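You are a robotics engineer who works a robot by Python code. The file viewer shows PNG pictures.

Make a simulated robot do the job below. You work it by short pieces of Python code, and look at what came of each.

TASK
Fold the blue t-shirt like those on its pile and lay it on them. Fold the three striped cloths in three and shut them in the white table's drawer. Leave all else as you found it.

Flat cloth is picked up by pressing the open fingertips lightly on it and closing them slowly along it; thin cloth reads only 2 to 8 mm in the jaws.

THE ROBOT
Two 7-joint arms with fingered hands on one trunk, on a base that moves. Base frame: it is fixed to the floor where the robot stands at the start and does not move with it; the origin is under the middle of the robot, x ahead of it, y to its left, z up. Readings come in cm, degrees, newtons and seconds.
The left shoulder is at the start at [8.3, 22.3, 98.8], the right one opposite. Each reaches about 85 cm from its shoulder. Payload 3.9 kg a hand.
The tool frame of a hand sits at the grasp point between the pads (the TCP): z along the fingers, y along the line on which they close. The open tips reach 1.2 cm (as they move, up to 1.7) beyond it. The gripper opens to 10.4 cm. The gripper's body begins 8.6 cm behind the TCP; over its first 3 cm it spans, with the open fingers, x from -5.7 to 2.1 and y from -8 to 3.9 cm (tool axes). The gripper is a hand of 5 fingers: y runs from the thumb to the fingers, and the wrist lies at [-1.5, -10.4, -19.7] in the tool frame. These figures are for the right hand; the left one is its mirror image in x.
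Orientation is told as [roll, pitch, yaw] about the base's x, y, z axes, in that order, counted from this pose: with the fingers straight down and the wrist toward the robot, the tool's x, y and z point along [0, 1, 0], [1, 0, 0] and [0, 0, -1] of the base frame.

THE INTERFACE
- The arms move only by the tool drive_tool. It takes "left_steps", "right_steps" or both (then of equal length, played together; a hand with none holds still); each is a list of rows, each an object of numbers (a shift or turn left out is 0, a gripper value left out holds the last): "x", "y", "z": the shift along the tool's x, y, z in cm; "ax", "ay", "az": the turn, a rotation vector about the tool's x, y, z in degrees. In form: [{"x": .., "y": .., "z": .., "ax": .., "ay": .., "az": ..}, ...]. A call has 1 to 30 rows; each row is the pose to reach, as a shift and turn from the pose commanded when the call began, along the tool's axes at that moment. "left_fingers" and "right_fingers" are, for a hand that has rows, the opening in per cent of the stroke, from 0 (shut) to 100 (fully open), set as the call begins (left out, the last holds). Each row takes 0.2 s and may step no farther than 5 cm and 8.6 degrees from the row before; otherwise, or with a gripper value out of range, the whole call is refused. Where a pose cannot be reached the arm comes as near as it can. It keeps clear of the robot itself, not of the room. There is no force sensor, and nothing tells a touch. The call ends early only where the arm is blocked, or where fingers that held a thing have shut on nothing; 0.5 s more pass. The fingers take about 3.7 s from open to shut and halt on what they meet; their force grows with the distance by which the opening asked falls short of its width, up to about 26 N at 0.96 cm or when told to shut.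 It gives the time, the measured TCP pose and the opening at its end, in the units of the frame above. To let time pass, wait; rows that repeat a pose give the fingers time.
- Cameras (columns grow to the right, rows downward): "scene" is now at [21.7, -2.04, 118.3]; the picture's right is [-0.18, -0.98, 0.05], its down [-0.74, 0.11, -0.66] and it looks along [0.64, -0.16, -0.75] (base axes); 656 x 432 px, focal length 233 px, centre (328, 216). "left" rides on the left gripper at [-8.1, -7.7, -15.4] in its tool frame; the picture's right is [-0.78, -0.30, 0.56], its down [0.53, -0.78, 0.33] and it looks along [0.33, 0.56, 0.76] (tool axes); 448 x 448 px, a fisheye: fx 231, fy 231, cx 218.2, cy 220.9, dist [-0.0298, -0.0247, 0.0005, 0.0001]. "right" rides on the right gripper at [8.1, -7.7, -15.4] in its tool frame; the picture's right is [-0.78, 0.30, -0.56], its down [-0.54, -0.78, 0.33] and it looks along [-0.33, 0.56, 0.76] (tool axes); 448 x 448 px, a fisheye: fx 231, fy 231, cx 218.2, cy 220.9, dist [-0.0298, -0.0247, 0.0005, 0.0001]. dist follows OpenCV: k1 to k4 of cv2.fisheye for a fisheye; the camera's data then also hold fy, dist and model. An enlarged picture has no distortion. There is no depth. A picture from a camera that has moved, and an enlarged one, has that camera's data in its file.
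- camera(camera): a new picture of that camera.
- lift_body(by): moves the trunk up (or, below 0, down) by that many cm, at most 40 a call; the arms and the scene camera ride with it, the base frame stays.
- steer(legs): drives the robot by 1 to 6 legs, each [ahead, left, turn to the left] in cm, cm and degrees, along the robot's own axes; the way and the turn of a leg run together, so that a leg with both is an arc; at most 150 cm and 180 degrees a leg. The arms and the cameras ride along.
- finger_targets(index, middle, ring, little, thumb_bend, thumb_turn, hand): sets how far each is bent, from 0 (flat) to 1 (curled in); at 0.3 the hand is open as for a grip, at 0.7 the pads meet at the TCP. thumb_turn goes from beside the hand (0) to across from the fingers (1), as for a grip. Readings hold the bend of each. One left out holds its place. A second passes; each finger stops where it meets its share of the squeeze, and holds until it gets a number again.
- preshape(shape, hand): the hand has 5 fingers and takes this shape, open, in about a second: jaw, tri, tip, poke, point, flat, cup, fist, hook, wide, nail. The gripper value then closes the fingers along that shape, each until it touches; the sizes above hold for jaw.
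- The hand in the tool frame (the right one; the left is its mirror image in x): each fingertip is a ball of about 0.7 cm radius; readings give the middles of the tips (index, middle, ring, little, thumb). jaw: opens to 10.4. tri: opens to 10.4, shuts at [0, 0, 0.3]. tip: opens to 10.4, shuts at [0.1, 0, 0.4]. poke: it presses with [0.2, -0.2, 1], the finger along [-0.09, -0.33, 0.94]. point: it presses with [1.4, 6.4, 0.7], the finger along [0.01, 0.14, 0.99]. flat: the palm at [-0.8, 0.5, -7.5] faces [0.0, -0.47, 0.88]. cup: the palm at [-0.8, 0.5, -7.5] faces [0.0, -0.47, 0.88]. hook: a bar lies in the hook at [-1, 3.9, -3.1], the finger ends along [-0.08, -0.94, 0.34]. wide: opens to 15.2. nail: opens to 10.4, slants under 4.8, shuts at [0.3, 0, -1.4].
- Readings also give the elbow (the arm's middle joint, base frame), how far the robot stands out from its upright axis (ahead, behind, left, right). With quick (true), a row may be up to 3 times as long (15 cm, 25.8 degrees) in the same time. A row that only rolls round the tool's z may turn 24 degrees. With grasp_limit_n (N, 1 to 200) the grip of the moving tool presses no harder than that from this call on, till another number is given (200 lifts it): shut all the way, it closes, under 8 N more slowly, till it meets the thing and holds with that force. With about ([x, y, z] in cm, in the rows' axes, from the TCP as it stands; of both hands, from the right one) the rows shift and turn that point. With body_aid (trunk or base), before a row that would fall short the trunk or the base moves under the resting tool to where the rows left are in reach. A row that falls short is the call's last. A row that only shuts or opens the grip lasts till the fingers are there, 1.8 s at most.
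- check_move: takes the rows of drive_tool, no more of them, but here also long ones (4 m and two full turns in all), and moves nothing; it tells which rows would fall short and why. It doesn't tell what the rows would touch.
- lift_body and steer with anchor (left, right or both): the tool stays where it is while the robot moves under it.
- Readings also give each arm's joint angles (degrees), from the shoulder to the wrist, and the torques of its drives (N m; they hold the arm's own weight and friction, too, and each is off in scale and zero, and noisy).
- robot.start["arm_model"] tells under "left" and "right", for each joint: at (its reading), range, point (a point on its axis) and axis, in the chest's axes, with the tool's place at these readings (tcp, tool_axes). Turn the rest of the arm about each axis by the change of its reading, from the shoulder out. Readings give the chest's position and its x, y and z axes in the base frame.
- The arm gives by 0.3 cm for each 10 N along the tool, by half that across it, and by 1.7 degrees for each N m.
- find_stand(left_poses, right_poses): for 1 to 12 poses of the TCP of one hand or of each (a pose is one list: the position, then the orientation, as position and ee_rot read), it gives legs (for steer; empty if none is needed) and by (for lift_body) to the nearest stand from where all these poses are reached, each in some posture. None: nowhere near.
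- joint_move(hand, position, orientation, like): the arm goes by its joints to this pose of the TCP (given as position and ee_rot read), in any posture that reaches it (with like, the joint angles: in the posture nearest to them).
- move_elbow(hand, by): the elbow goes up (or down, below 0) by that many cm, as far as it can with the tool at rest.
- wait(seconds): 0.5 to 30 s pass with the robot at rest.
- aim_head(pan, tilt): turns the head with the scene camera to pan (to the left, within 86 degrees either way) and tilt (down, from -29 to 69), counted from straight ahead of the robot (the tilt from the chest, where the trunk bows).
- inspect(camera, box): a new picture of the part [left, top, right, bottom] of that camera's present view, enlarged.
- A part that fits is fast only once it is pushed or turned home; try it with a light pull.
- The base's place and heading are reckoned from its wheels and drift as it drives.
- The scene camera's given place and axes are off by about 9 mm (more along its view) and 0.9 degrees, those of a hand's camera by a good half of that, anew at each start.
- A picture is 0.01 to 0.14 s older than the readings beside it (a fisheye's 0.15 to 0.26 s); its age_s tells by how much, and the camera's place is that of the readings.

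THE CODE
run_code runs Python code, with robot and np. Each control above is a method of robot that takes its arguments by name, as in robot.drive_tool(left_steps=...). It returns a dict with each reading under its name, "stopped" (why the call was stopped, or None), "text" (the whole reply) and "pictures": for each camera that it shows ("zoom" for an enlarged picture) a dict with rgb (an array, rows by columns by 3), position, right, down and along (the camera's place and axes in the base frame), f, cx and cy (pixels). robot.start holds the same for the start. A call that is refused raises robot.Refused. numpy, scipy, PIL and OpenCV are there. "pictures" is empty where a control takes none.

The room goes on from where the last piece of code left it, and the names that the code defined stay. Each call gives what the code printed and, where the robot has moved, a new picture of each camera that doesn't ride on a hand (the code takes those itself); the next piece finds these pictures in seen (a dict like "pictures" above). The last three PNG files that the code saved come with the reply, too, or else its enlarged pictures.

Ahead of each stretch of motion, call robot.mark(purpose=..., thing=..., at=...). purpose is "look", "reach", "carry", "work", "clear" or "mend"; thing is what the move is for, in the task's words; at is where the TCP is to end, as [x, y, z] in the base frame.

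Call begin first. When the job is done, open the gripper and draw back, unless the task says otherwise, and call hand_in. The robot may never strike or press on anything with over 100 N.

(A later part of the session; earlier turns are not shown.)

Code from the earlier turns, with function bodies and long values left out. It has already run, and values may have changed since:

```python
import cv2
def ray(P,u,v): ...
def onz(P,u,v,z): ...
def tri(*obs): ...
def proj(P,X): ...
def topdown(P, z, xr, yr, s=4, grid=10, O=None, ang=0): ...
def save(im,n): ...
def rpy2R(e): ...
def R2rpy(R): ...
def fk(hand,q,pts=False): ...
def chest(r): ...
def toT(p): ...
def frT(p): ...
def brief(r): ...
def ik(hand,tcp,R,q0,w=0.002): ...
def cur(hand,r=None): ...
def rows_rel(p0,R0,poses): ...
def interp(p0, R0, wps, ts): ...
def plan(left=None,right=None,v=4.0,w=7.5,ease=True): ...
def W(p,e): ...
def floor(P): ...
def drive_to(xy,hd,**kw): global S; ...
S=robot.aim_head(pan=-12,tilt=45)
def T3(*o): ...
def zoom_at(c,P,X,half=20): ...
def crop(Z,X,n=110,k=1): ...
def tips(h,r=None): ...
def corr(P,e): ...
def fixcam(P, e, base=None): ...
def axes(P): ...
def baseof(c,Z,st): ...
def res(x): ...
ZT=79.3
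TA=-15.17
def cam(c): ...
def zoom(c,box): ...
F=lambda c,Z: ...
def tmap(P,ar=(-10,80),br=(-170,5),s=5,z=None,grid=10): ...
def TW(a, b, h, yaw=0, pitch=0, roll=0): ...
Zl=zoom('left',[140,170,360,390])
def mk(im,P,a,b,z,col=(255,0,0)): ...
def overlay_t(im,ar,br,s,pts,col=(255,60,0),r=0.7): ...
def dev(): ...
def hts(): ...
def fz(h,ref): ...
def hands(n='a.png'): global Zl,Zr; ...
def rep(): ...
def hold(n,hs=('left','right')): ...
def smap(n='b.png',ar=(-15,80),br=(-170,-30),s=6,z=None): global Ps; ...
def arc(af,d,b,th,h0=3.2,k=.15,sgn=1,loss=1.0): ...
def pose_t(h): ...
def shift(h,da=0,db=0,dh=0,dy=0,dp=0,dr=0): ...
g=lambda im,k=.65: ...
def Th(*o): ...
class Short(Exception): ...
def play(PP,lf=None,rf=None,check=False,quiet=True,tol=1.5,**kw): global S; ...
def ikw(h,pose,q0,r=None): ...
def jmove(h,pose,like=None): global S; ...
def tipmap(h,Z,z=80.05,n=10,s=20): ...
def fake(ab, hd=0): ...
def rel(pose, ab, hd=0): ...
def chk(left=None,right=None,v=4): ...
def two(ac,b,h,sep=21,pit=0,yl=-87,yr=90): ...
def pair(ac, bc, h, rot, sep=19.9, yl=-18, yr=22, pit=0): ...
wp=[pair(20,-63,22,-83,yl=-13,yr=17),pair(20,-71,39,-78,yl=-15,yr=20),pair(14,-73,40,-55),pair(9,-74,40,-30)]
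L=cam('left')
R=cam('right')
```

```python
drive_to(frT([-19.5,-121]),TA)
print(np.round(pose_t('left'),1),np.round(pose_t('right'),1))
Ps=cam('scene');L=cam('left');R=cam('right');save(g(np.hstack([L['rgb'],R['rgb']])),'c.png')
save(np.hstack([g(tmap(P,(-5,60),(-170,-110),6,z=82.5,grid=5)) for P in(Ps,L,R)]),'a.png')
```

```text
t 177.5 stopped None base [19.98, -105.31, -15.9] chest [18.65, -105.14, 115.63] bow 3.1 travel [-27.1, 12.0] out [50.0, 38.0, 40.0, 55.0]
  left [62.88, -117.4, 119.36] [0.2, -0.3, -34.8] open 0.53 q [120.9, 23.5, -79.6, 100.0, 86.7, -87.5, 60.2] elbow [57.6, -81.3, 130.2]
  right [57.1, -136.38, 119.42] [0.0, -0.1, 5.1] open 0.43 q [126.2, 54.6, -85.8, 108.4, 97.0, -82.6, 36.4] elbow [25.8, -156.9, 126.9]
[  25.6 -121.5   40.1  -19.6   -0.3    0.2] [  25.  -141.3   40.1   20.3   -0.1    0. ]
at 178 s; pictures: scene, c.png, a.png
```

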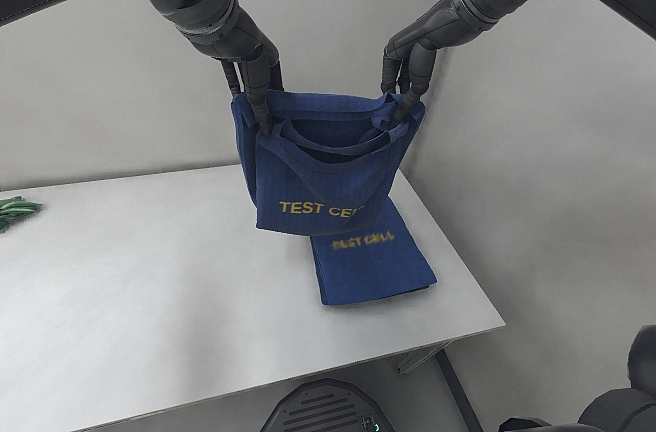

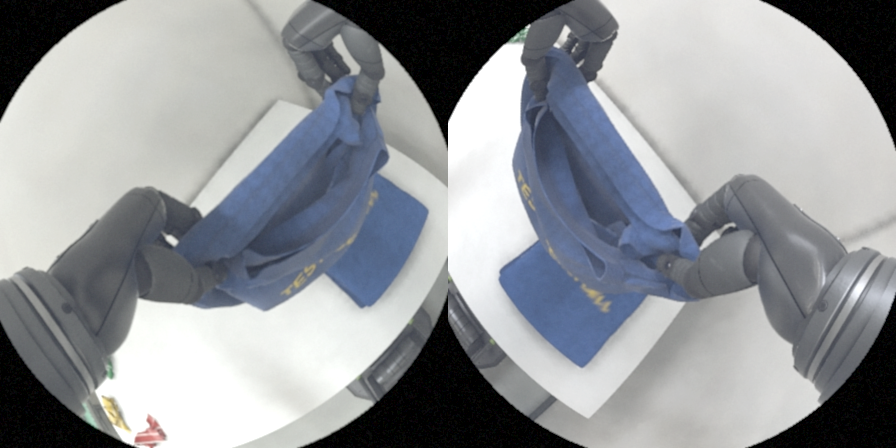

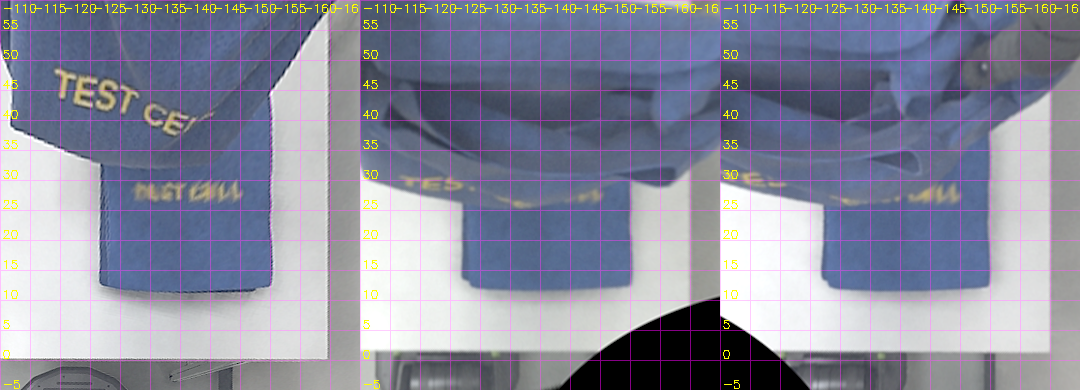

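```python
Za=zoom('scene',[220,80,460,250]);save(g(Za['rgb']),'a.png')
Zb=zoom('left',[170,130,400,330]);Zc=zoom('right',[40,90,260,310]);save(np.hstack([g(Zb['rgb']),g(Zc['rgb'])]),'b.png')
print(Th((Ps,257,228),(L,265,310)))
```

```text
(array([  26.8, -115. ,   16.6]), [0.19, 0.19])
at 178 s; pictures: a.png, b.png
```

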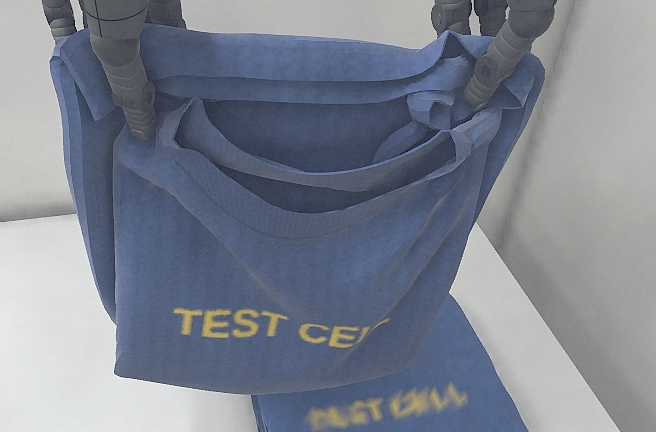

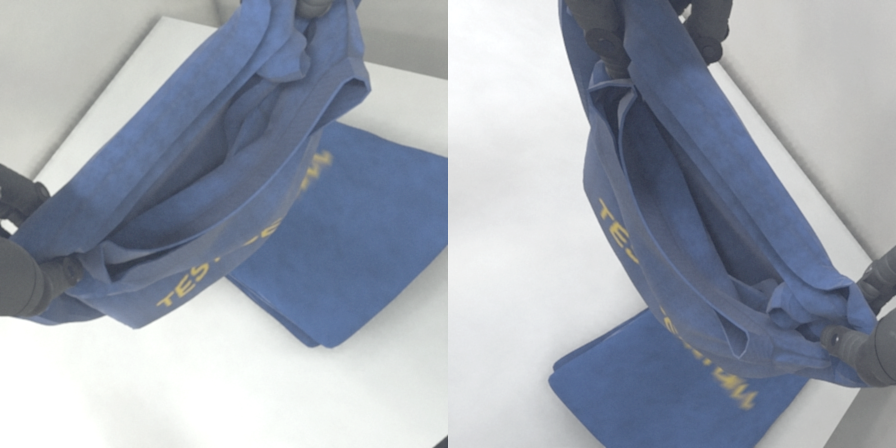

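```python
print('T',Th((Za,175,312),(Zb,156,303),(Zc,150,199)))
print('corner',Th((Za,114,373),(Zb,137,329)))
print('neck R',Th((Za,455,168),(Zb,369,86),(Zc,741-448,358)))
print('neck L',Th((Za,173,142),(Zb,108,281),(Zc,589-448,90)))
for u,v in((114,373),(200,389),(290,394),(380,378),(420,362)):
    o,d=ray(Za,u,v);print([ (toT(o+d*(ZT+h-o[2])/d[2])[:2]).round(1) for h in(8,12,16)])
```

```text
T (array([  24.1, -121. ,   25.9]), [0.14, 0.19, 0.17])
corner (array([  26.4, -115.1,   17.5]), [0.22, 0.22])
neck R (array([  20.3, -138.7,   37.7]), [0.08, 0.13, 0.12])
neck L (array([  22.8, -122.8,   39.7]), [0.2, 0.13, 0.08])
[array([  35. , -112.8]), array([  31.4, -113.6]), array([  27.8, -114.5])]
[array([  31. , -121.4]), array([  27.8, -121.6]), array([  24.5, -121.8])]
[array([  28.5, -130.4]), array([  25.4, -129.8]), array([  22.4, -129.2])]
[array([  28.6, -140. ]), array([  25.6, -138.6]), array([  22.5, -137.3])]
[array([  29.8, -144.9]), array([  26.7, -143.1]), array([  23.5, -141.3])]
at 178 s; pictures: none, as the robot has not moved
```

```python
Zw=zoom('scene',[390,320,560,432]);save(g(Zw['rgb']),'a.png')
im=Ps['rgb'].astype(int).sum(2)
for v in(385,405,425):
    us=[u for u in range(430,520) if im[v,u]<170]
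    print(v,us[0],us[-1],toT(onz(Ps,us[0],v+.5,0)).round(1))
bc=-143.3
def lay(x,dh,pit,bc=bc): return pair(11.6+x,bc,3.3+dh,0,pit=pit,yl=-20,yr=22)
wp=[lay(-1.5,33,0),lay(-1,29,0),lay(7,24.5,0),lay(15,17,3),lay(22.5,9.5,8),lay(27,5,12),lay(28.7,3,15)]
r=chk([w[0] for w in wp],[w[1] for w in wp],v=2.5)
q=S['right_joint angles']
for w in wp:
    q,e,el=ikw('right',w[1],q);print(q,toT(el).round(0))
```

```text
385 448 460 [  -5.  -182.2    0. ]
405 457 470 [ -12.5 -182.2    0. ]
425 466 519 [ -19.4 -182.2    0. ]
every row is in reach
[131.  90. -81. 129. 109. -91.  23.] [ -16. -176.  117.]
[128.  94. -85. 134. 104. -85.  22.] [ -17. -176.  116.]
[119.  86. -93. 126.  93. -72.  19.] [ -13. -176.  117.]
[ 108.   75. -100.  112.   86.  -60.   17.] [  -7. -174.  118.]
[  99.   60. -102.   92.   88.  -54.   11.] [   1. -171.  117.]
[  93.   49. -102.   75.   92.  -53.    3.] [   6. -167.  115.]
[  91.   44. -102.   65.   95.  -55.   -2.] [   8. -165.  114.]
at 178 s; pictures: scene, a.png
```

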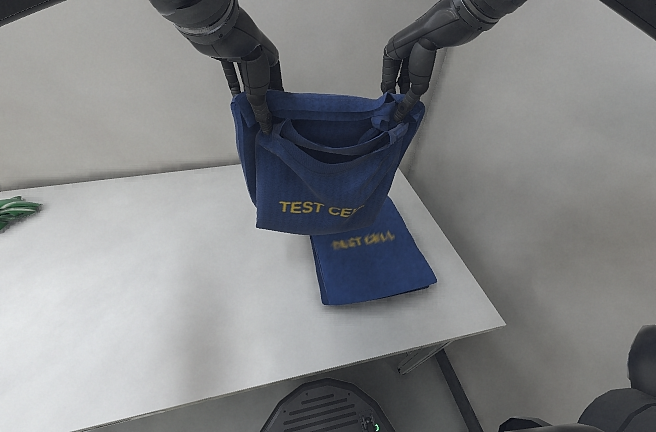

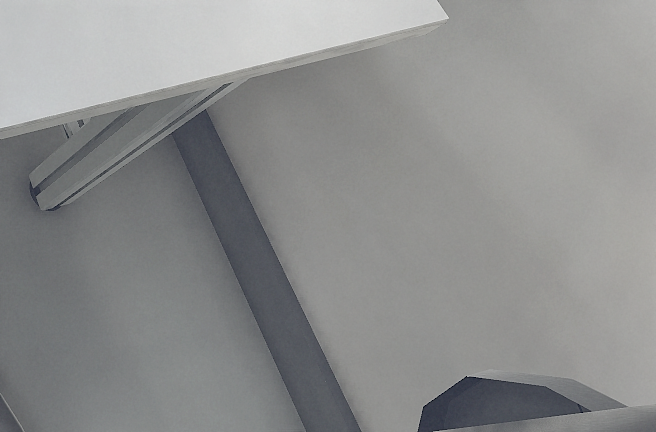

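```python
for B,hd in(((-19.5,-113),-12),((-18,-114),-10),((-18,-115),-8)):
    print(B,hd);r=chk([rel(w[0],B,hd) for w in wp],[rel(w[1],B,hd) for w in wp],v=2.5)
```

```text
(-19.5, -113) -12
every row is in reach
(-18, -114) -10
every row is in reach
(-18, -115) -8
every row is in reach
at 178 s; pictures: scene
```

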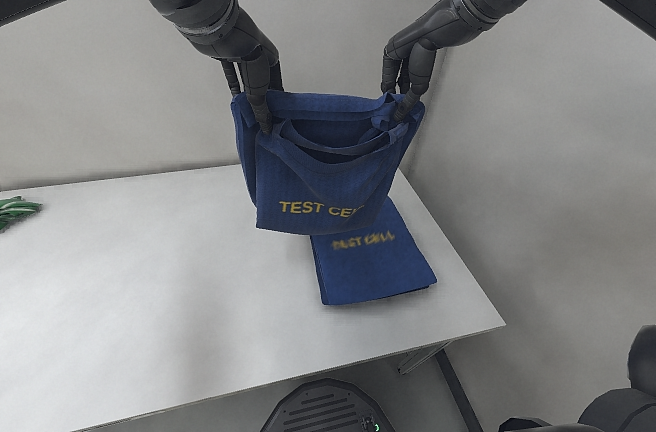

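```python
drive_to(frT([-19,-114]),TA-10)
w=lay(-1,33.5,0)
play(plan(left=[w[0]],right=[w[1]],v=2,w=5),quiet=False)
print('elbow',toT(S['right_elbow']))
Ps=cam('scene');L=cam('left');R=cam('right');save(g(np.hstack([L['rgb'],R['rgb']])),'c.png')
def draw_pile(P):
    im=g(P['rgb']).copy();q=proj(P,[frT([a,b,82.5]) for a,b in((11.6,-128),(11.6,-155),(44,-155),(44,-128))]).round().astype(int)
    cv2.polylines(im,[q],True,(255,0,0),1);return im
Za=zoom('scene',[220,100,520,380]);save(draw_pile(Za),'a.png')
```

```text
t 179.8 stopped None base [22.03, -98.81, -25.1] chest [20.57, -98.11, 115.63] bow 3.1 travel [-27.1, 12.0] out [50.0, 38.0, 40.0, 55.0]
  left [62.29, -117.34, 119.33] [0.2, -0.3, -43.9] open 0.53 q [120.9, 23.4, -79.6, 99.8, 86.7, -87.5, 60.2] elbow [62.8, -80.8, 130.2]
  right [53.59, -135.14, 119.39] [0.1, -0.1, -4.1] open 0.26 q [126.1, 54.6, -85.8, 108.3, 96.9, -82.6, 36.3] elbow [19.4, -150.3, 126.8]
t 183.3 stopped None base [22.02, -98.82, -25.1] chest [20.38, -98.25, 115.69] bow 3.1 travel [-27.1, 12.0] out [41.0, 38.0, 28.0, 62.0]
  left [45.32, -124.95, 116.1] [0.0, 0.0, -35.4] open 0.49 q [129.1, -1.6, -81.4, 100.9, 89.7, -92.4, 94.3] elbow [56.09, -93.2, 135.0]
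  right [40.16, -144.2, 116.1] [0.2, 0.1, 6.9] open 0.26 q [122.5, 82.8, -79.9, 115.4, 108.4, -86.6, 6.6] elbow [5.6, -151.2, 118.8]
elbow [ -20.88 -169.06  118.8 ]
at 184 s; pictures: scene, c.png, a.png
```

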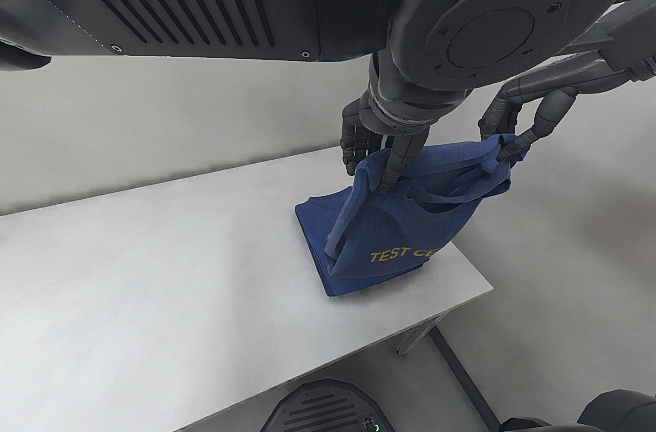

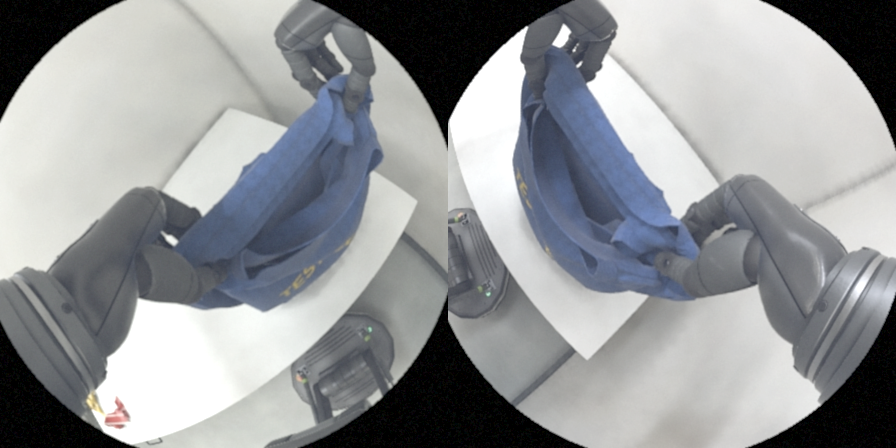

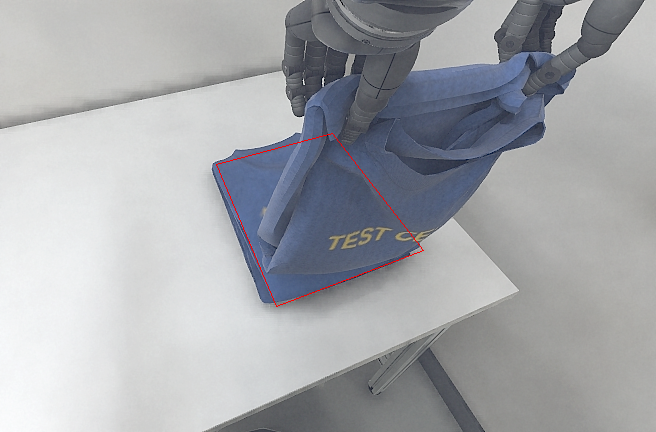

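```python
bc=-142.8
wp=[lay(-1,29,0,bc),lay(7,24.5,0,bc),lay(15,17,3,bc)]
play(plan(left=[w[0] for w in wp],right=[w[1] for w in wp],v=1.8,w=5),quiet=False)
print('elbow',toT(S['right_elbow']))
Ps=cam('scene');L=cam('left');R=cam('right');save(np.hstack([draw_pile(L),draw_pile(R)]),'c.png')
Za=zoom('scene',[250,140,490,340]);save(draw_pile(Za),'a.png')
```

```text
t 188.0 stopped None base [22.02, -98.82, -25.1] chest [20.51, -98.27, 115.71] bow 3.1 travel [-27.1, 12.0] out [57.0, 38.0, 28.0, 58.0]
  left [60.98, -128.71, 99.6] [0.2, 2.8, -35.4] open 0.49 q [110.4, 3.1, -102.0, 90.5, 73.0, -72.0, 82.4] elbow [61.9, -92.9, 125.0]
  right [55.72, -147.89, 99.61] [-0.1, 2.7, 6.9] open 0.23 q [103.4, 65.2, -95.5, 98.6, 93.8, -58.9, 1.6] elbow [16.2, -152.5, 118.2]
elbow [ -10.31 -167.55  118.2 ]
at 188 s; pictures: scene, c.png, a.png
```

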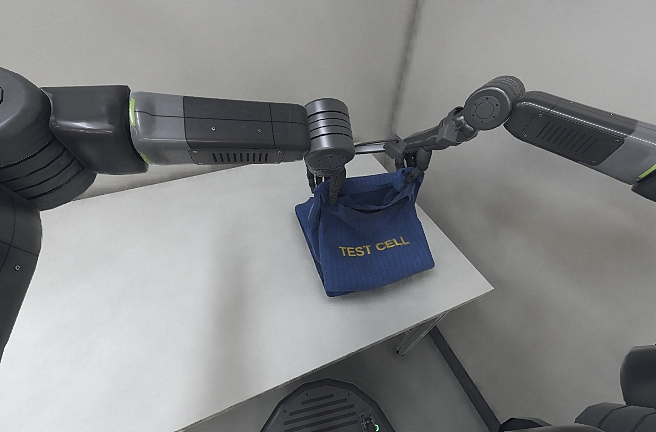

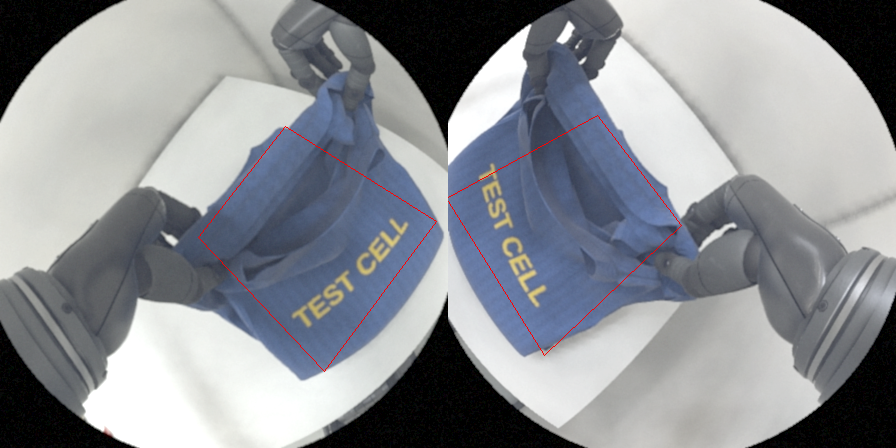

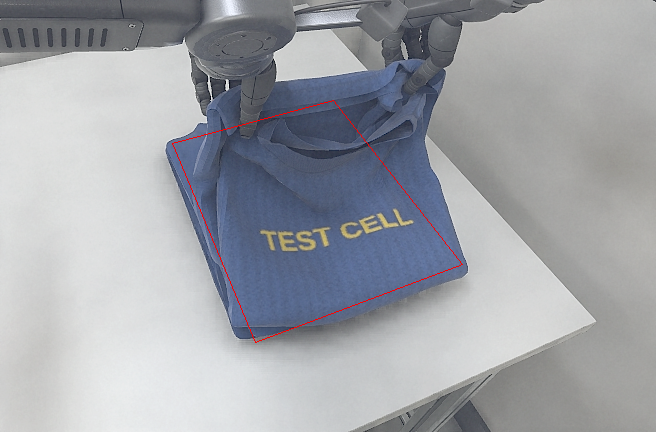

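```python
def lay2(x,dh,pit,bc,skew):
    l,r=lay(x,dh,pit,bc);d=frT([skew,0])-frT([0,0]);return l,(r[0]+[d[0],d[1],0],r[1])
wp=[lay2(22.5,9.5,8,-142.5,.4),lay2(26.7,5,12,-142.3,.8),lay2(28,3.2,15,-142.2,1)]
play(plan(left=[w[0] for w in wp],right=[w[1] for w in wp],v=[1.8,1.5,1],w=5),quiet=False)
Ps=cam('scene');L=cam('left');R=cam('right');save(np.hstack([draw_pile(L),draw_pile(R)]),'c.png')
Za=zoom('scene',[270,160,470,320]);save(draw_pile(Za),'a.png');save(g(tmap(Za,(0,55),(-168,-115),10,z=83.7,grid=5)),'b.png')
```

```text
t 191.5 stopped None base [22.02, -98.82, -25.1] chest [20.53, -98.23, 115.66] bow 3.1 travel [-27.1, 12.0] out [72.0, 38.0, 28.0, 42.0]
  left [73.55, -131.59, 86.03] [-0.1, 15.0, -35.3] open 0.49 q [86.1, -8.5, -93.0, 38.9, 72.8, -66.1, 41.4] elbow [59.5, -99.1, 111.5]
  right [69.38, -151.0, 85.89] [-0.2, 15.0, 6.9] open 0.23 q [87.9, 28.2, -96.5, 41.9, 101.2, -59.8, -21.1] elbow [35.7, -144.9, 112.6]
at 192 s; pictures: scene, c.png, a.png, b.png
```

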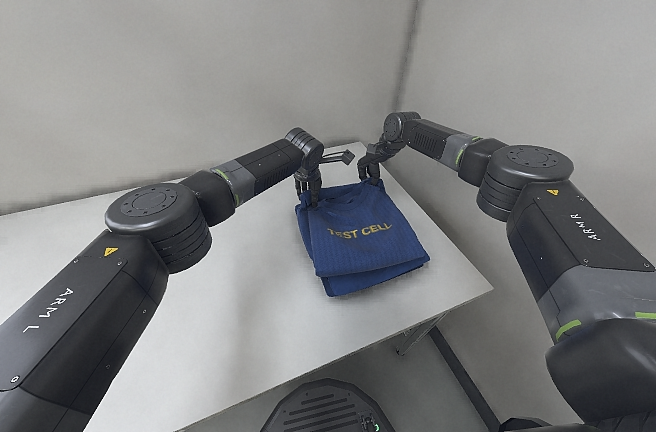

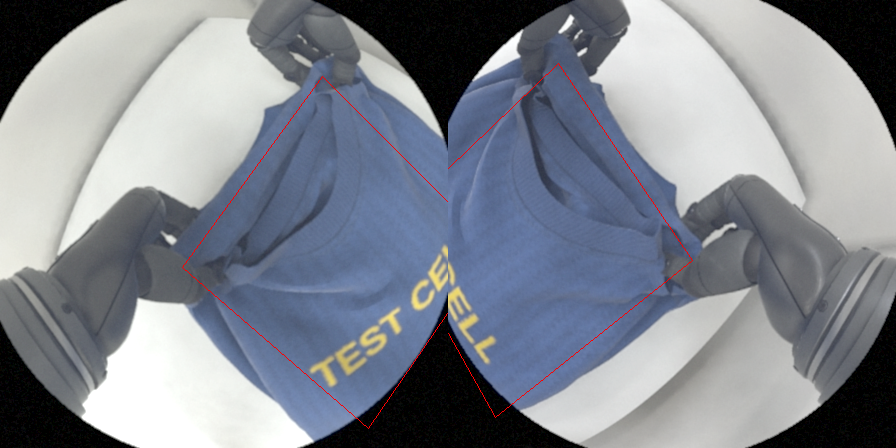

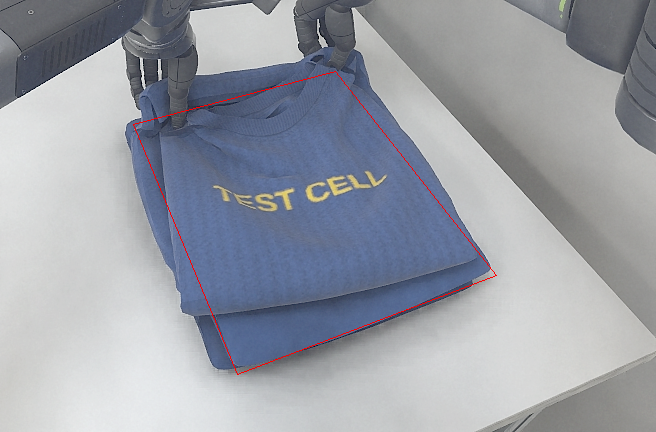

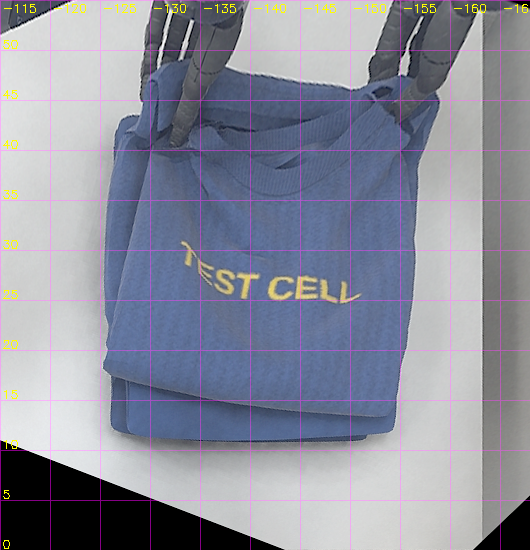

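```python
def lay3(f,pit,bc=-140.6,off=0):
    # f: share of each side's length that still hangs
    out=[]
    for Lh,sg,yw in((23.5,1,-20),(27.3,-1,22)):
        dh=2.8+(Lh-2.8)*f if f<=1 else Lh+(f-1)*25
        c=1.2;d=min(dh,Lh)-2.8;s=np.sqrt(d*d+2*d*c);x=(Lh-s-2.8*f)+c*np.arcsinh(s/c)*min(1,(1-min(f,1))*5) if f<1 else 0
        out.append(TW(11.8+off+max(x,0),bc+sg*9.8,3.3+dh,yw,pit))
    return out
robot.mark(purpose='mend',thing='blue t-shirt',at=list(lay3(0,15)[0][0]))
up=[lay3(.5,6,-141.5,4),lay3(1.04,0,off=2),lay3(1.0,0,off=-.7)]
dn=[lay3(.8,0,off=-.7),lay3(.55,4,off=-.5),lay3(.28,9,off=-.3),lay3(.1,13),lay3(0,16)]
for w in up+dn:print((toT(w[0][0])-[0,0,ZT]).round(1),(toT(w[1][0])-[0,0,ZT]).round(1))
play(plan(left=[w[0] for w in up+dn[:3]],right=[w[1] for w in up+dn[:3]],v=[2.2,2.2,1.3,1.6,1.8,1.8],w=5),quiet=False)
Za=zoom('scene',[270,160,470,320]);save(draw_pile(Za),'a.png');save(g(tmap(Za,(0,55),(-168,-115),10,z=83.7,grid=5)),'b.png')
```

```text
[  30.  -131.7   16.5] [  32.  -151.3   18.4]
[  13.8 -130.8   27.8] [  13.8 -150.4   31.6]
[  11.1 -130.8   26.8] [  11.1 -150.4   30.6]
[  18.7 -130.8   22.7] [  19.6 -150.4   25.7]
[  24.4 -130.8   17.5] [  26.3 -150.4   19.6]
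[  30.3 -130.8   11.9] [  33.2 -150.4   13. ]
[  34.  -130.8    8.2] [  37.5 -150.4    8.5]
[  35.3 -130.8    6.1] [  39.1 -150.4    6.1]
t 200.1 stopped None base [22.02, -98.82, -25.1] chest [20.64, -98.27, 115.55] bow 3.2 travel [-27.1, 12.0] out [64.0, 38.0, 30.0, 53.0]
  left [64.99, -127.71, 91.2] [-0.2, 8.9, -35.3] open 0.49 q [93.6, 6.0, -96.0, 82.5, 64.5, -73.6, 71.6] elbow [63.9, -92.1, 115.5]
  right [62.67, -147.32, 92.28] [0.1, 9.0, 6.7] open 0.23 q [98.1, 49.1, -101.0, 81.3, 94.3, -55.3, -0.2] elbow [25.4, -150.8, 117.0]
at 200 s; pictures: scene, a.png, b.png
```

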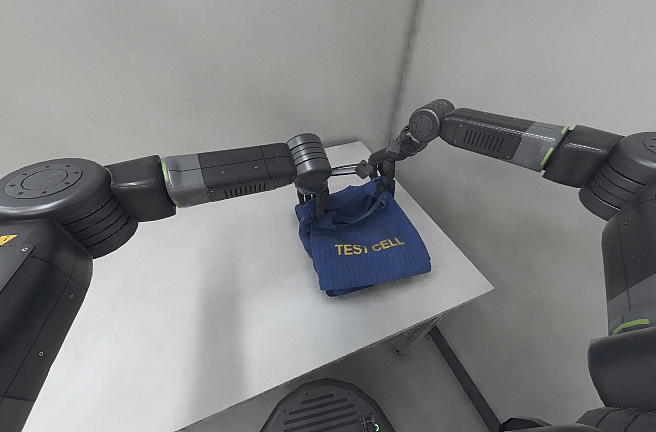

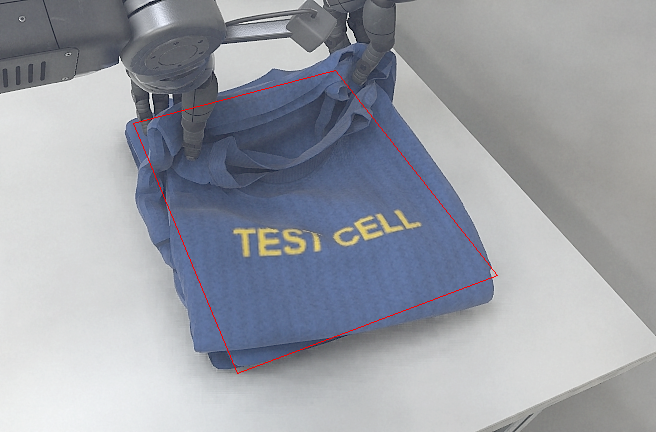

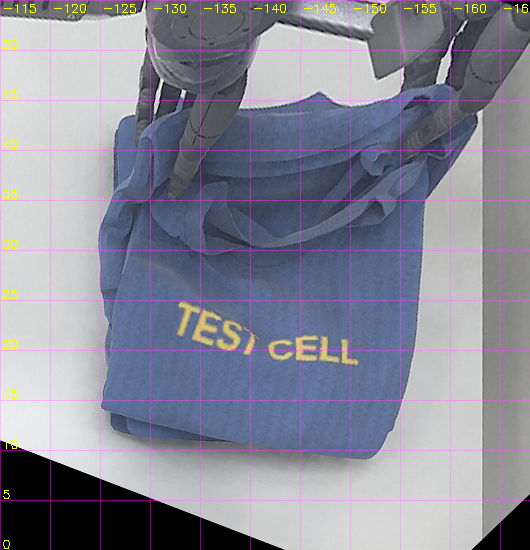

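```python
play(plan(left=[TW(33.6,-131,8.2,-18,13),TW(35,-131.2,6,-15,16)],right=[TW(39.3,-150.4,8.5,25,13),TW(42,-150.5,6,28,16)],v=[1.5,1],w=5),quiet=False)
L=cam('left');R=cam('right');save(np.hstack([g(L['rgb']),g(R['rgb'])]),'c.png')
Za=zoom('scene',[270,160,470,320]);save(g(Za['rgb']),'a.png');save(g(tmap(Za,(0,55),(-168,-115),10,z=83.7,grid=5)),'b.png')
```

```text
t 202.8 stopped None base [22.02, -98.82, -25.1] chest [20.47, -98.11, 115.56] bow 3.1 travel [-27.1, 12.0] out [74.0, 38.0, 28.0, 38.0]
  left [69.38, -129.42, 85.8] [-0.4, 16.2, -30.3] open 0.46 q [86.9, -1.7, -95.0, 57.8, 69.6, -70.8, 59.0] elbow [61.7, -95.9, 111.7]
  right [71.11, -149.71, 85.52] [-0.1, 15.8, 12.8] open 0.23 q [86.8, 20.9, -94.5, 30.2, 103.9, -63.1, -32.0] elbow [38.6, -142.0, 111.8]
at 203 s; pictures: scene, c.png, a.png, b.png
```

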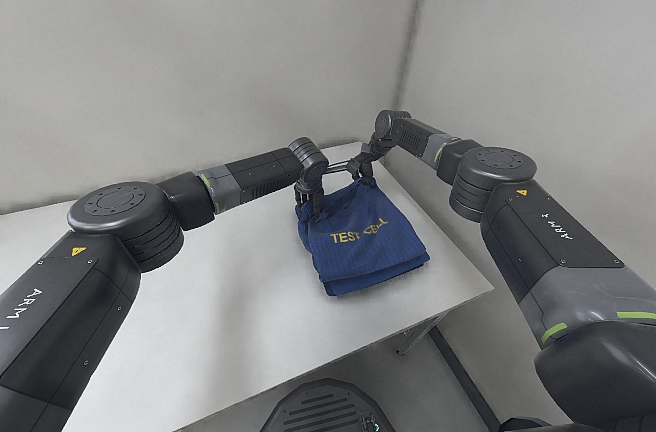

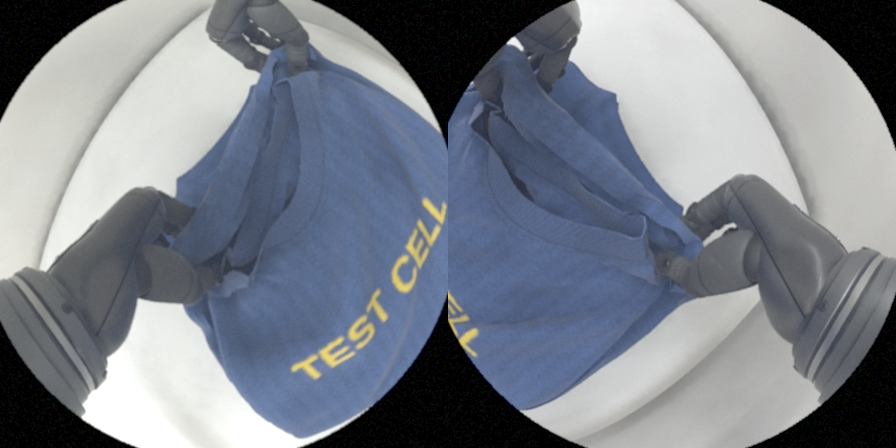

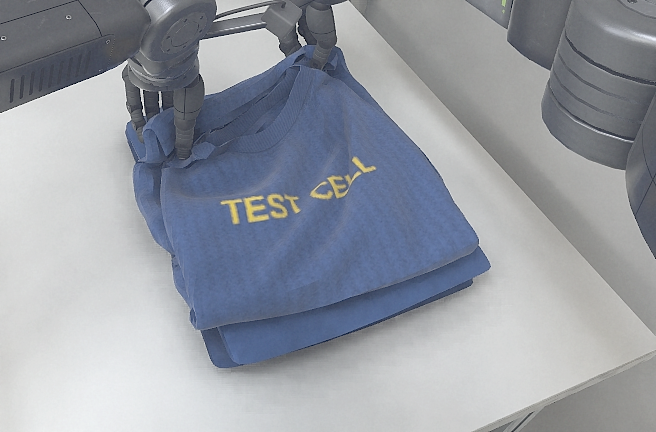

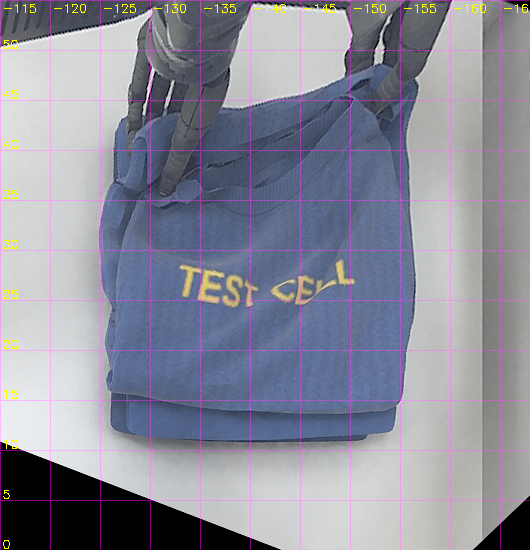

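```python
robot.mark(purpose='clear',thing='blue t-shirt',at=list(TW(40,-131,14)[0]))
play(hold(6),lf=42,rf=42)
L=cam('left');R=cam('right');save(np.hstack([g(L['rgb']),g(R['rgb'])]),'c.png')
hands('b.png');Za=zoom('scene',[280,165,420,260]);save(g(Za['rgb']),'a.png')
```

```text
at 206 s; pictures: scene, c.png, b.png, a.png
```

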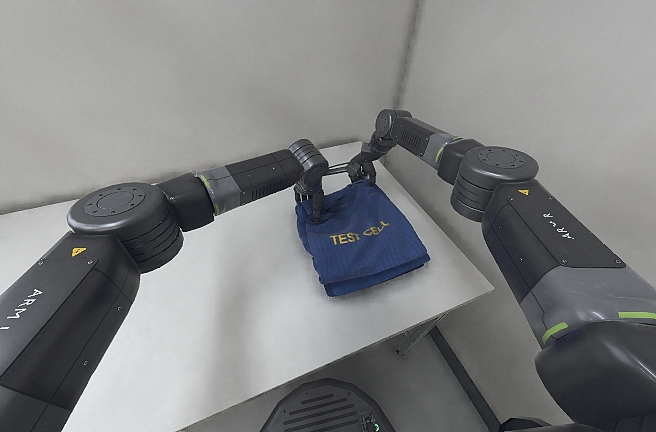

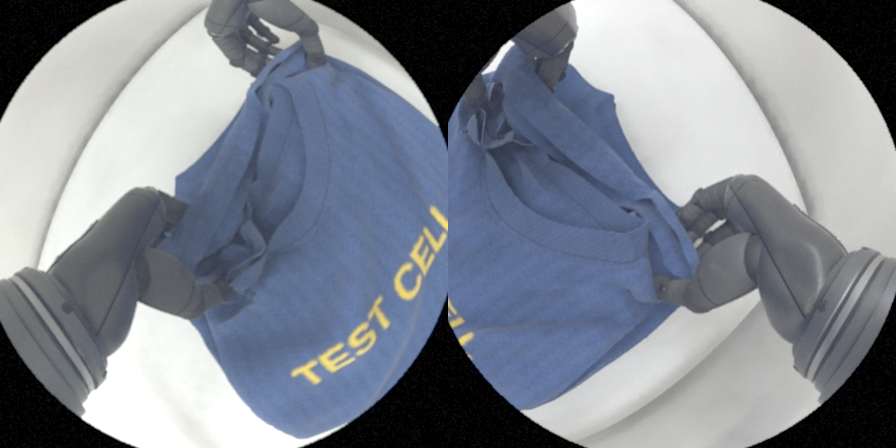

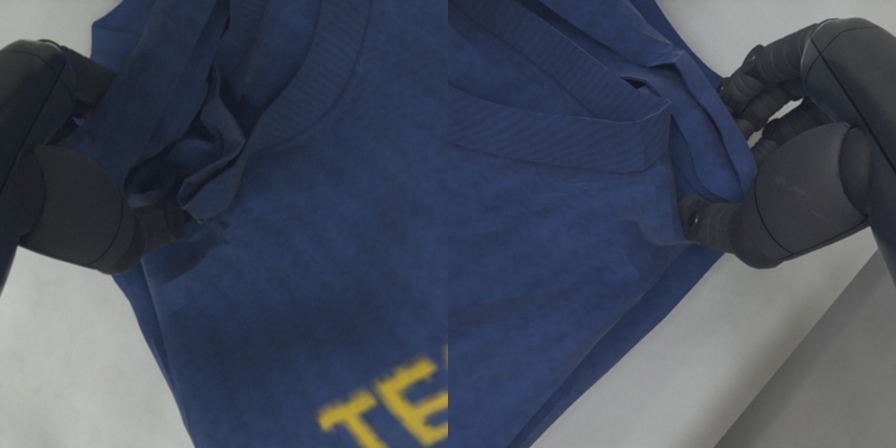

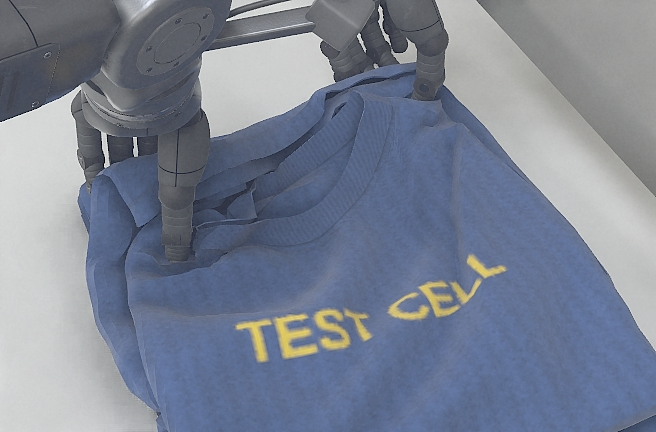

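```python
play(plan(left=[TW(36.5,-131.2,6.7,-15,12),TW(42,-130.5,7,-15,3),TW(43,-129,11,-15,-3),TW(30,-112,22,-15,0)],right=[TW(42.8,-150.5,7.2,28,12),TW(44.5,-150.8,8.5,28,4),TW(44,-151,13,25,0),TW(26,-152,26,10,0)],v=[1,1.2,2.5,4]),quiet=False)
print('elbow',toT(S['right_elbow']))
L=cam('left');R=cam('right');save(np.hstack([g(L['rgb']),g(R['rgb'])]),'c.png')
Za=zoom('scene',[270,160,470,320]);save(g(Za['rgb']),'a.png');save(g(tmap(Za,(0,55),(-168,-115),10,z=84.3,grid=5)),'b.png')
```

```text
t 209.4 stopped None base [22.02, -98.82, -25.1] chest [20.54, -98.11, 115.66] bow 3.1 travel [-27.1, 12.0] out [58.0, 38.0, 48.0, 58.0]
  left [69.71, -109.46, 101.27] [0.2, -0.2, -30.1] open 4.29 q [104.3, 39.9, -92.6, 116.4, 63.9, -79.2, 74.6] elbow [65.3, -72.8, 120.5]
  right [55.3, -147.03, 105.32] [-0.1, 0.1, -5.2] open 4.29 q [113.1, 66.1, -97.7, 104.2, 88.1, -63.4, 20.4] elbow [15.2, -152.3, 120.4]
elbow [ -11.32 -167.61  120.4 ]
at 209 s; pictures: scene, c.png, a.png, b.png
```

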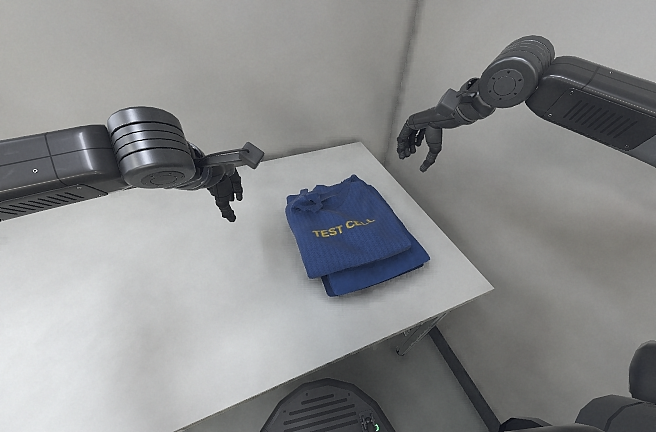

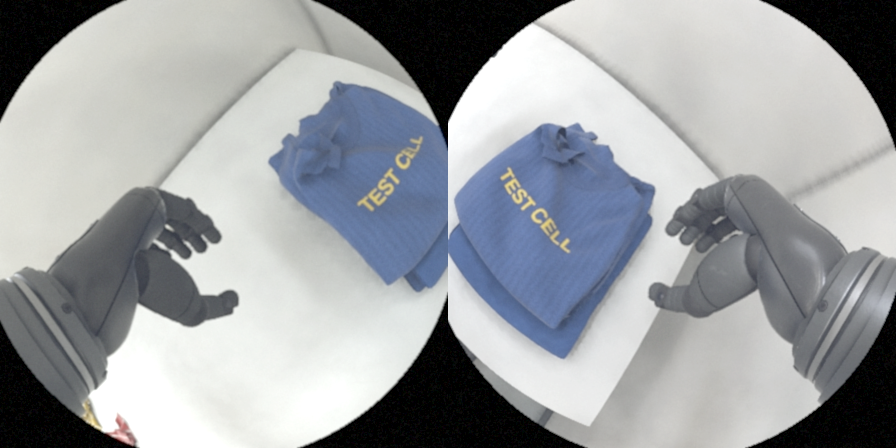

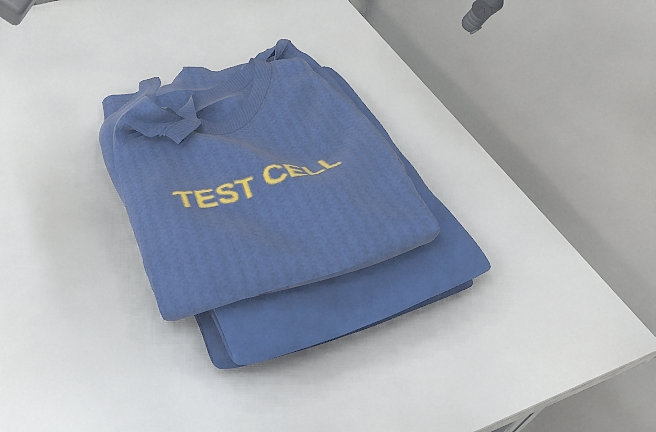

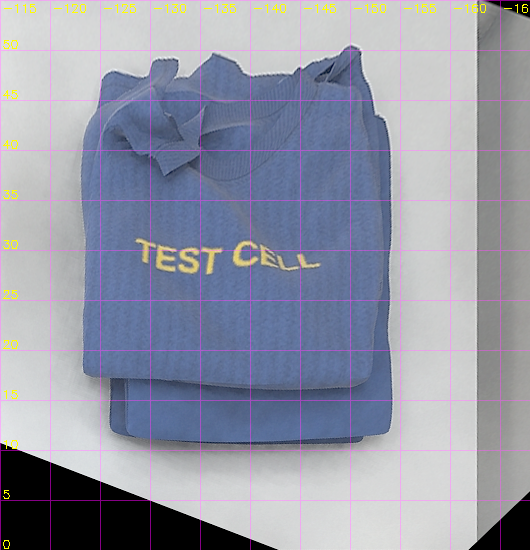

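```python
Za=zoom('scene',[280,170,355,225]);Zb=zoom('left',[260,90,370,200]);Zc=zoom('right',[75,105,175,205])
save(g(Za['rgb']),'a.png');save(np.hstack([g(Zb['rgb']),g(Zc['rgb'])]),'b.png')
```

```text
at 209 s; pictures: a.png, b.png
```

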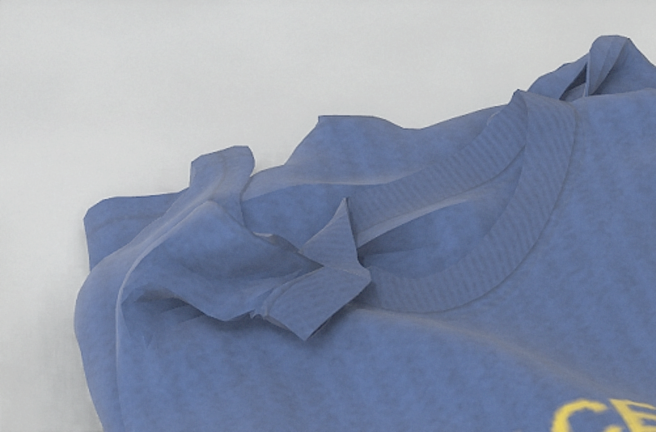

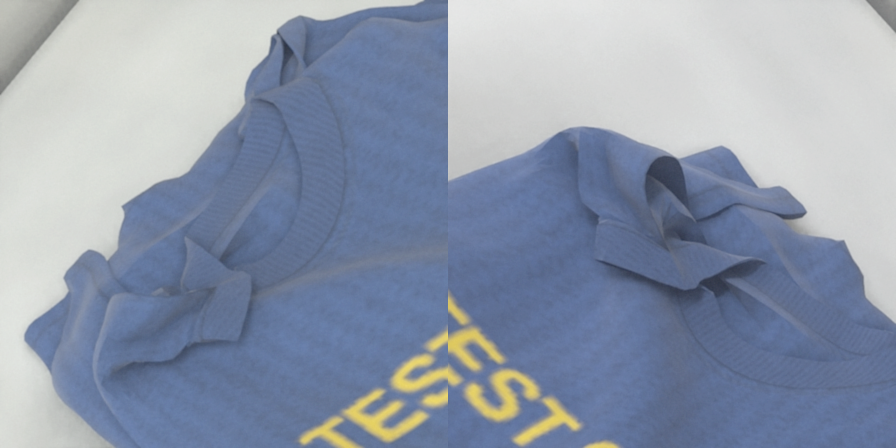

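```python
print('neck point',Th((Za,305,340),(Zb,243,340),(Zc,595-448,260)))
print('peak',Th((Za,346,198),(Zb,188,236),(Zc,767-448,263)))
print('collar bend',Th((Za,369,280),(Zb,249,277),(Zc,690-448,289)))
print('seam',Th((Za,257,315),(Zb,198,341),(Zc,600-448,220)))
print('roll top',Th((Za,210,200),(Zb,112,296),(Zc,672-448,157)))
print('neck R',Th((Za,520,91),(Zb,252,98)))
print('hem corner',Th((Za,88,208),(Zb,25,333),(Zc,722-448,147)))
print('flap',Th((Za,247,148),(Zb,88,251),(Zc,805-448,213)))
Ps=cam('scene')
print('T',Th((Ps,312,232.5),(L,358,203),(R,508-448,168)),'last L',Th((Ps,375,219),(L,423,143),(R,572-448,247)))
print('near-left',Th((Ps,309,278),(L,389,286)),'near-right',Th((Ps,409,247),(R,553-448,328)))
print('pile nr',Th((Ps,430,259),(R,565-448,359)),'pile nl',Th((Ps,329,296),(L,418,292)))
```

```text
neck point (array([  35.4, -130.8,    7.1]), [0.11, 0.16, 0.06])
peak (array([  43.4, -135.3,    5.9]), [0.08, 0.1, 0.02])
collar bend (array([  38.2, -134.2,    6.5]), [0.13, 0.17, 0.08])
seam (array([  37. , -129.5,    7.5]), [0.05, 0.14, 0.11])
roll top (array([  42.3, -129.1,    8.7]), [0.31, 0.27, 0.07])
neck R (array([  47.3, -144.6,    5.7]), [0.08, 0.08])
hem corner (array([  52. , -126.1,    0.9]), [0.13, 0.12, 0.04])
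flap (array([  51.3, -133.2,    2.7]), [0.2, 0.16, 0.07])
T (array([  29.7, -128.1,    6.7]), [0.14, 0.19, 0.09]) last L (array([  26.9, -145.3,    7.3]), [0.56, 1.01, 0.68])
near-left (array([  18.4, -123.4,    3.8]), [0.09, 0.09]) near-right (array([  16. , -150. ,    6.5]), [0.17, 0.17])
pile nr (array([  12.5, -154.9,    3.4]), [0.05, 0.05]) pile nl (array([  13.4, -126.7,    1.4]), [0.12, 0.12])
at 209 s; pictures: none, as the robot has not moved
```

```python
robot.mark(purpose='mend',thing='blue t-shirt',at=list(TW(17,-139.5,5.7)[0]))
play(plan(left=[TW(30,-124,14,-65)],right=[TW(21.3,-137,7.2,75)],v=3),lf=0,rf=95,quiet=False);ref=S;d0=dev()['right'][2]
h=7.2
for st in (.9,.5,.4,.4):
    h-=st;play(plan(right=[TW(21.3,-137,h,75)],v=.6));dz=dev()['right'][2]-d0;print(h,dz,fz('right',ref))
    if dz>.17:break
Za=zoom('scene',[270,160,470,320]);save(g(Za['rgb']),'a.png')
```

```text
t 212.1 stopped None base [22.02, -98.83, -25.1] chest [20.59, -98.16, 115.64] bow 3.2 travel [-27.1, 12.0] out [56.0, 38.0, 42.0, 55.0]
  left [66.51, -121.11, 93.34] [-0.2, -0.1, -80.1] open 0.0 q [93.0, 27.4, -94.0, 96.5, 78.6, -50.2, 18.4] elbow [66.3, -80.1, 115.3]
  right [54.7, -131.28, 86.55] [0.2, 0.2, 59.8] open 9.47 q [87.9, 53.2, -99.4, 102.2, 110.9, -49.2, -47.5] elbow [23.1, -151.5, 113.2]
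6.3 0.18 [ 1.9  0.9 -4. ]
at 213 s; pictures: scene, a.png
```

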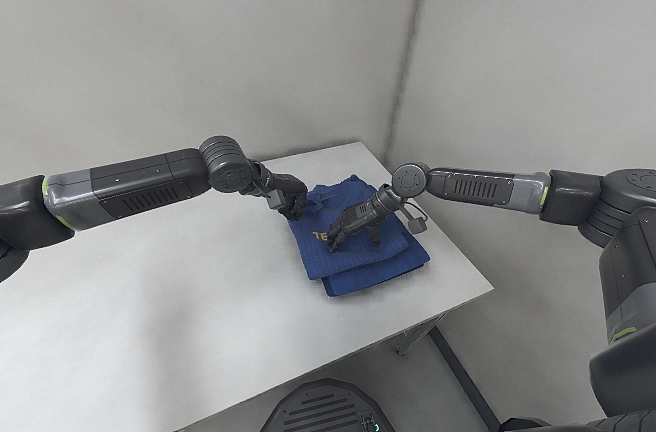

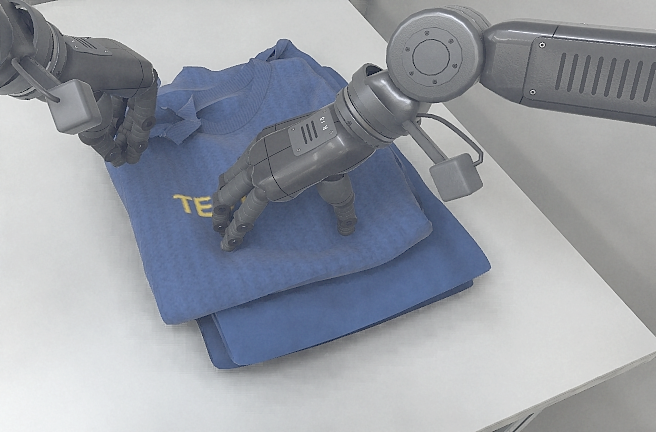

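```python
play(plan(right=[TW(21.1,-137.1,6.15,75),TW(17,-139.4,6.1,78)],v=.7));print(dev(),fz('right',ref))
Za=zoom('scene',[270,160,470,320]);save(g(Za['rgb']),'a.png');save(g(tmap(Za,(0,55),(-168,-115),10,z=84.3,grid=5)),'b.png')
L=cam('left');R=cam('right');save(np.hstack([g(L['rgb']),g(R['rgb'])]),'c.png')
```

```text
{'left': array([ 0.07, -0.04,  0.  ]), 'right': array([0.24, 0.01, 0.23])} [-1.7 -0.4 -6.1]
at 216 s; pictures: scene, a.png, b.png, c.png
```

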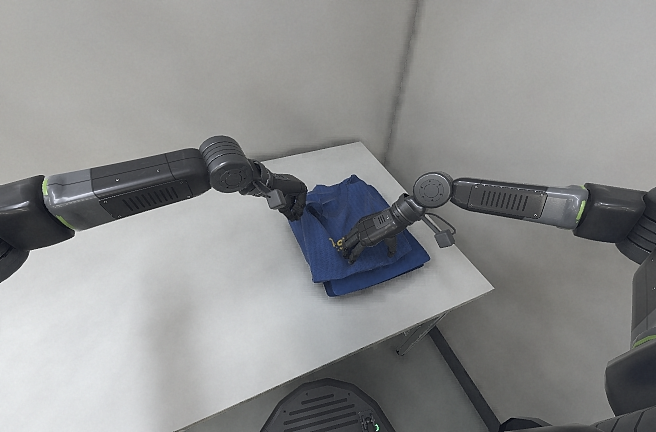

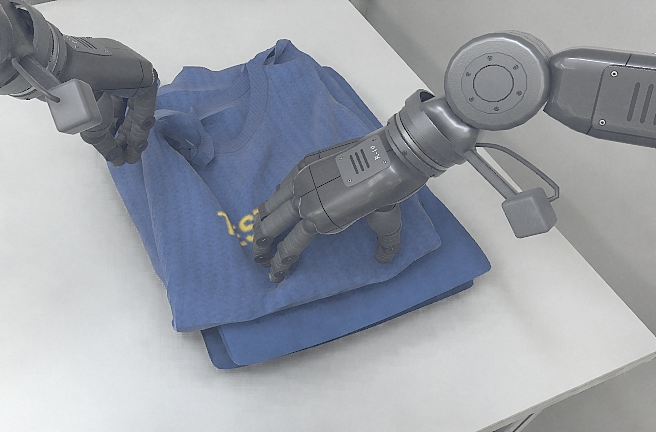

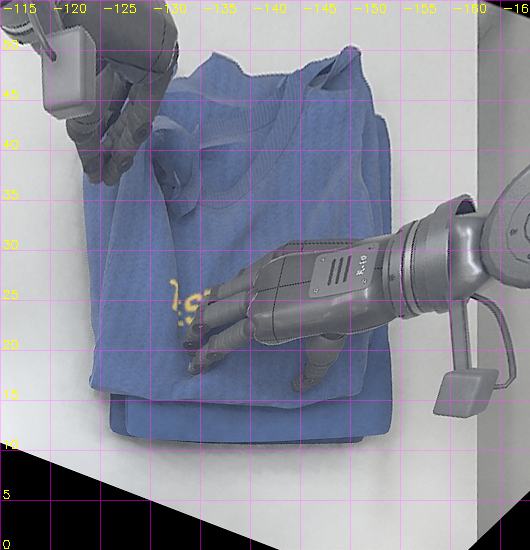

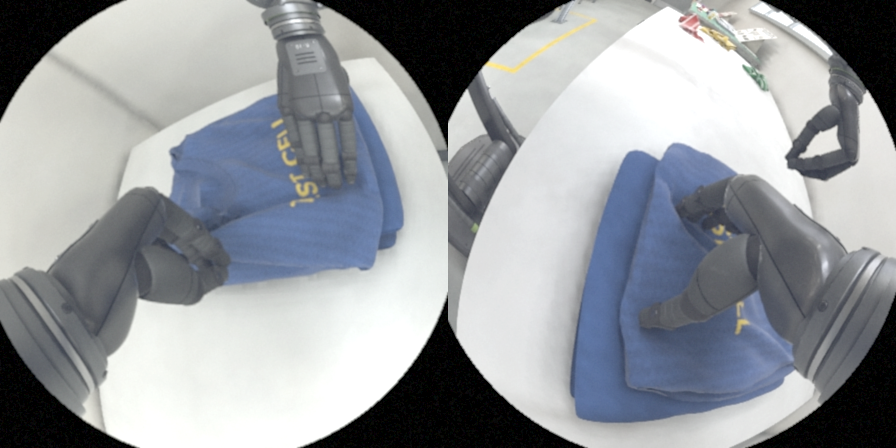

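```python
play(plan(right=[TW(21.4,-137,6.15,75)],v=.8));print(dev(),fz('right',ref))
Za=zoom('scene',[270,160,470,320]);save(g(Za['rgb']),'a.png')
Zb=zoom('left',[150,110,330,290]);Zc=zoom('scene',[280,170,355,225]);save(g(Zb['rgb']),'b.png');save(g(Zc['rgb']),'c.png')
```

```text
{'left': array([ 0.04, -0.06,  0.02]), 'right': array([ 0.02, -0.02,  0.14])} [ 3.3  0.2 -2.8]
at 220 s; pictures: scene, a.png, b.png, c.png
```

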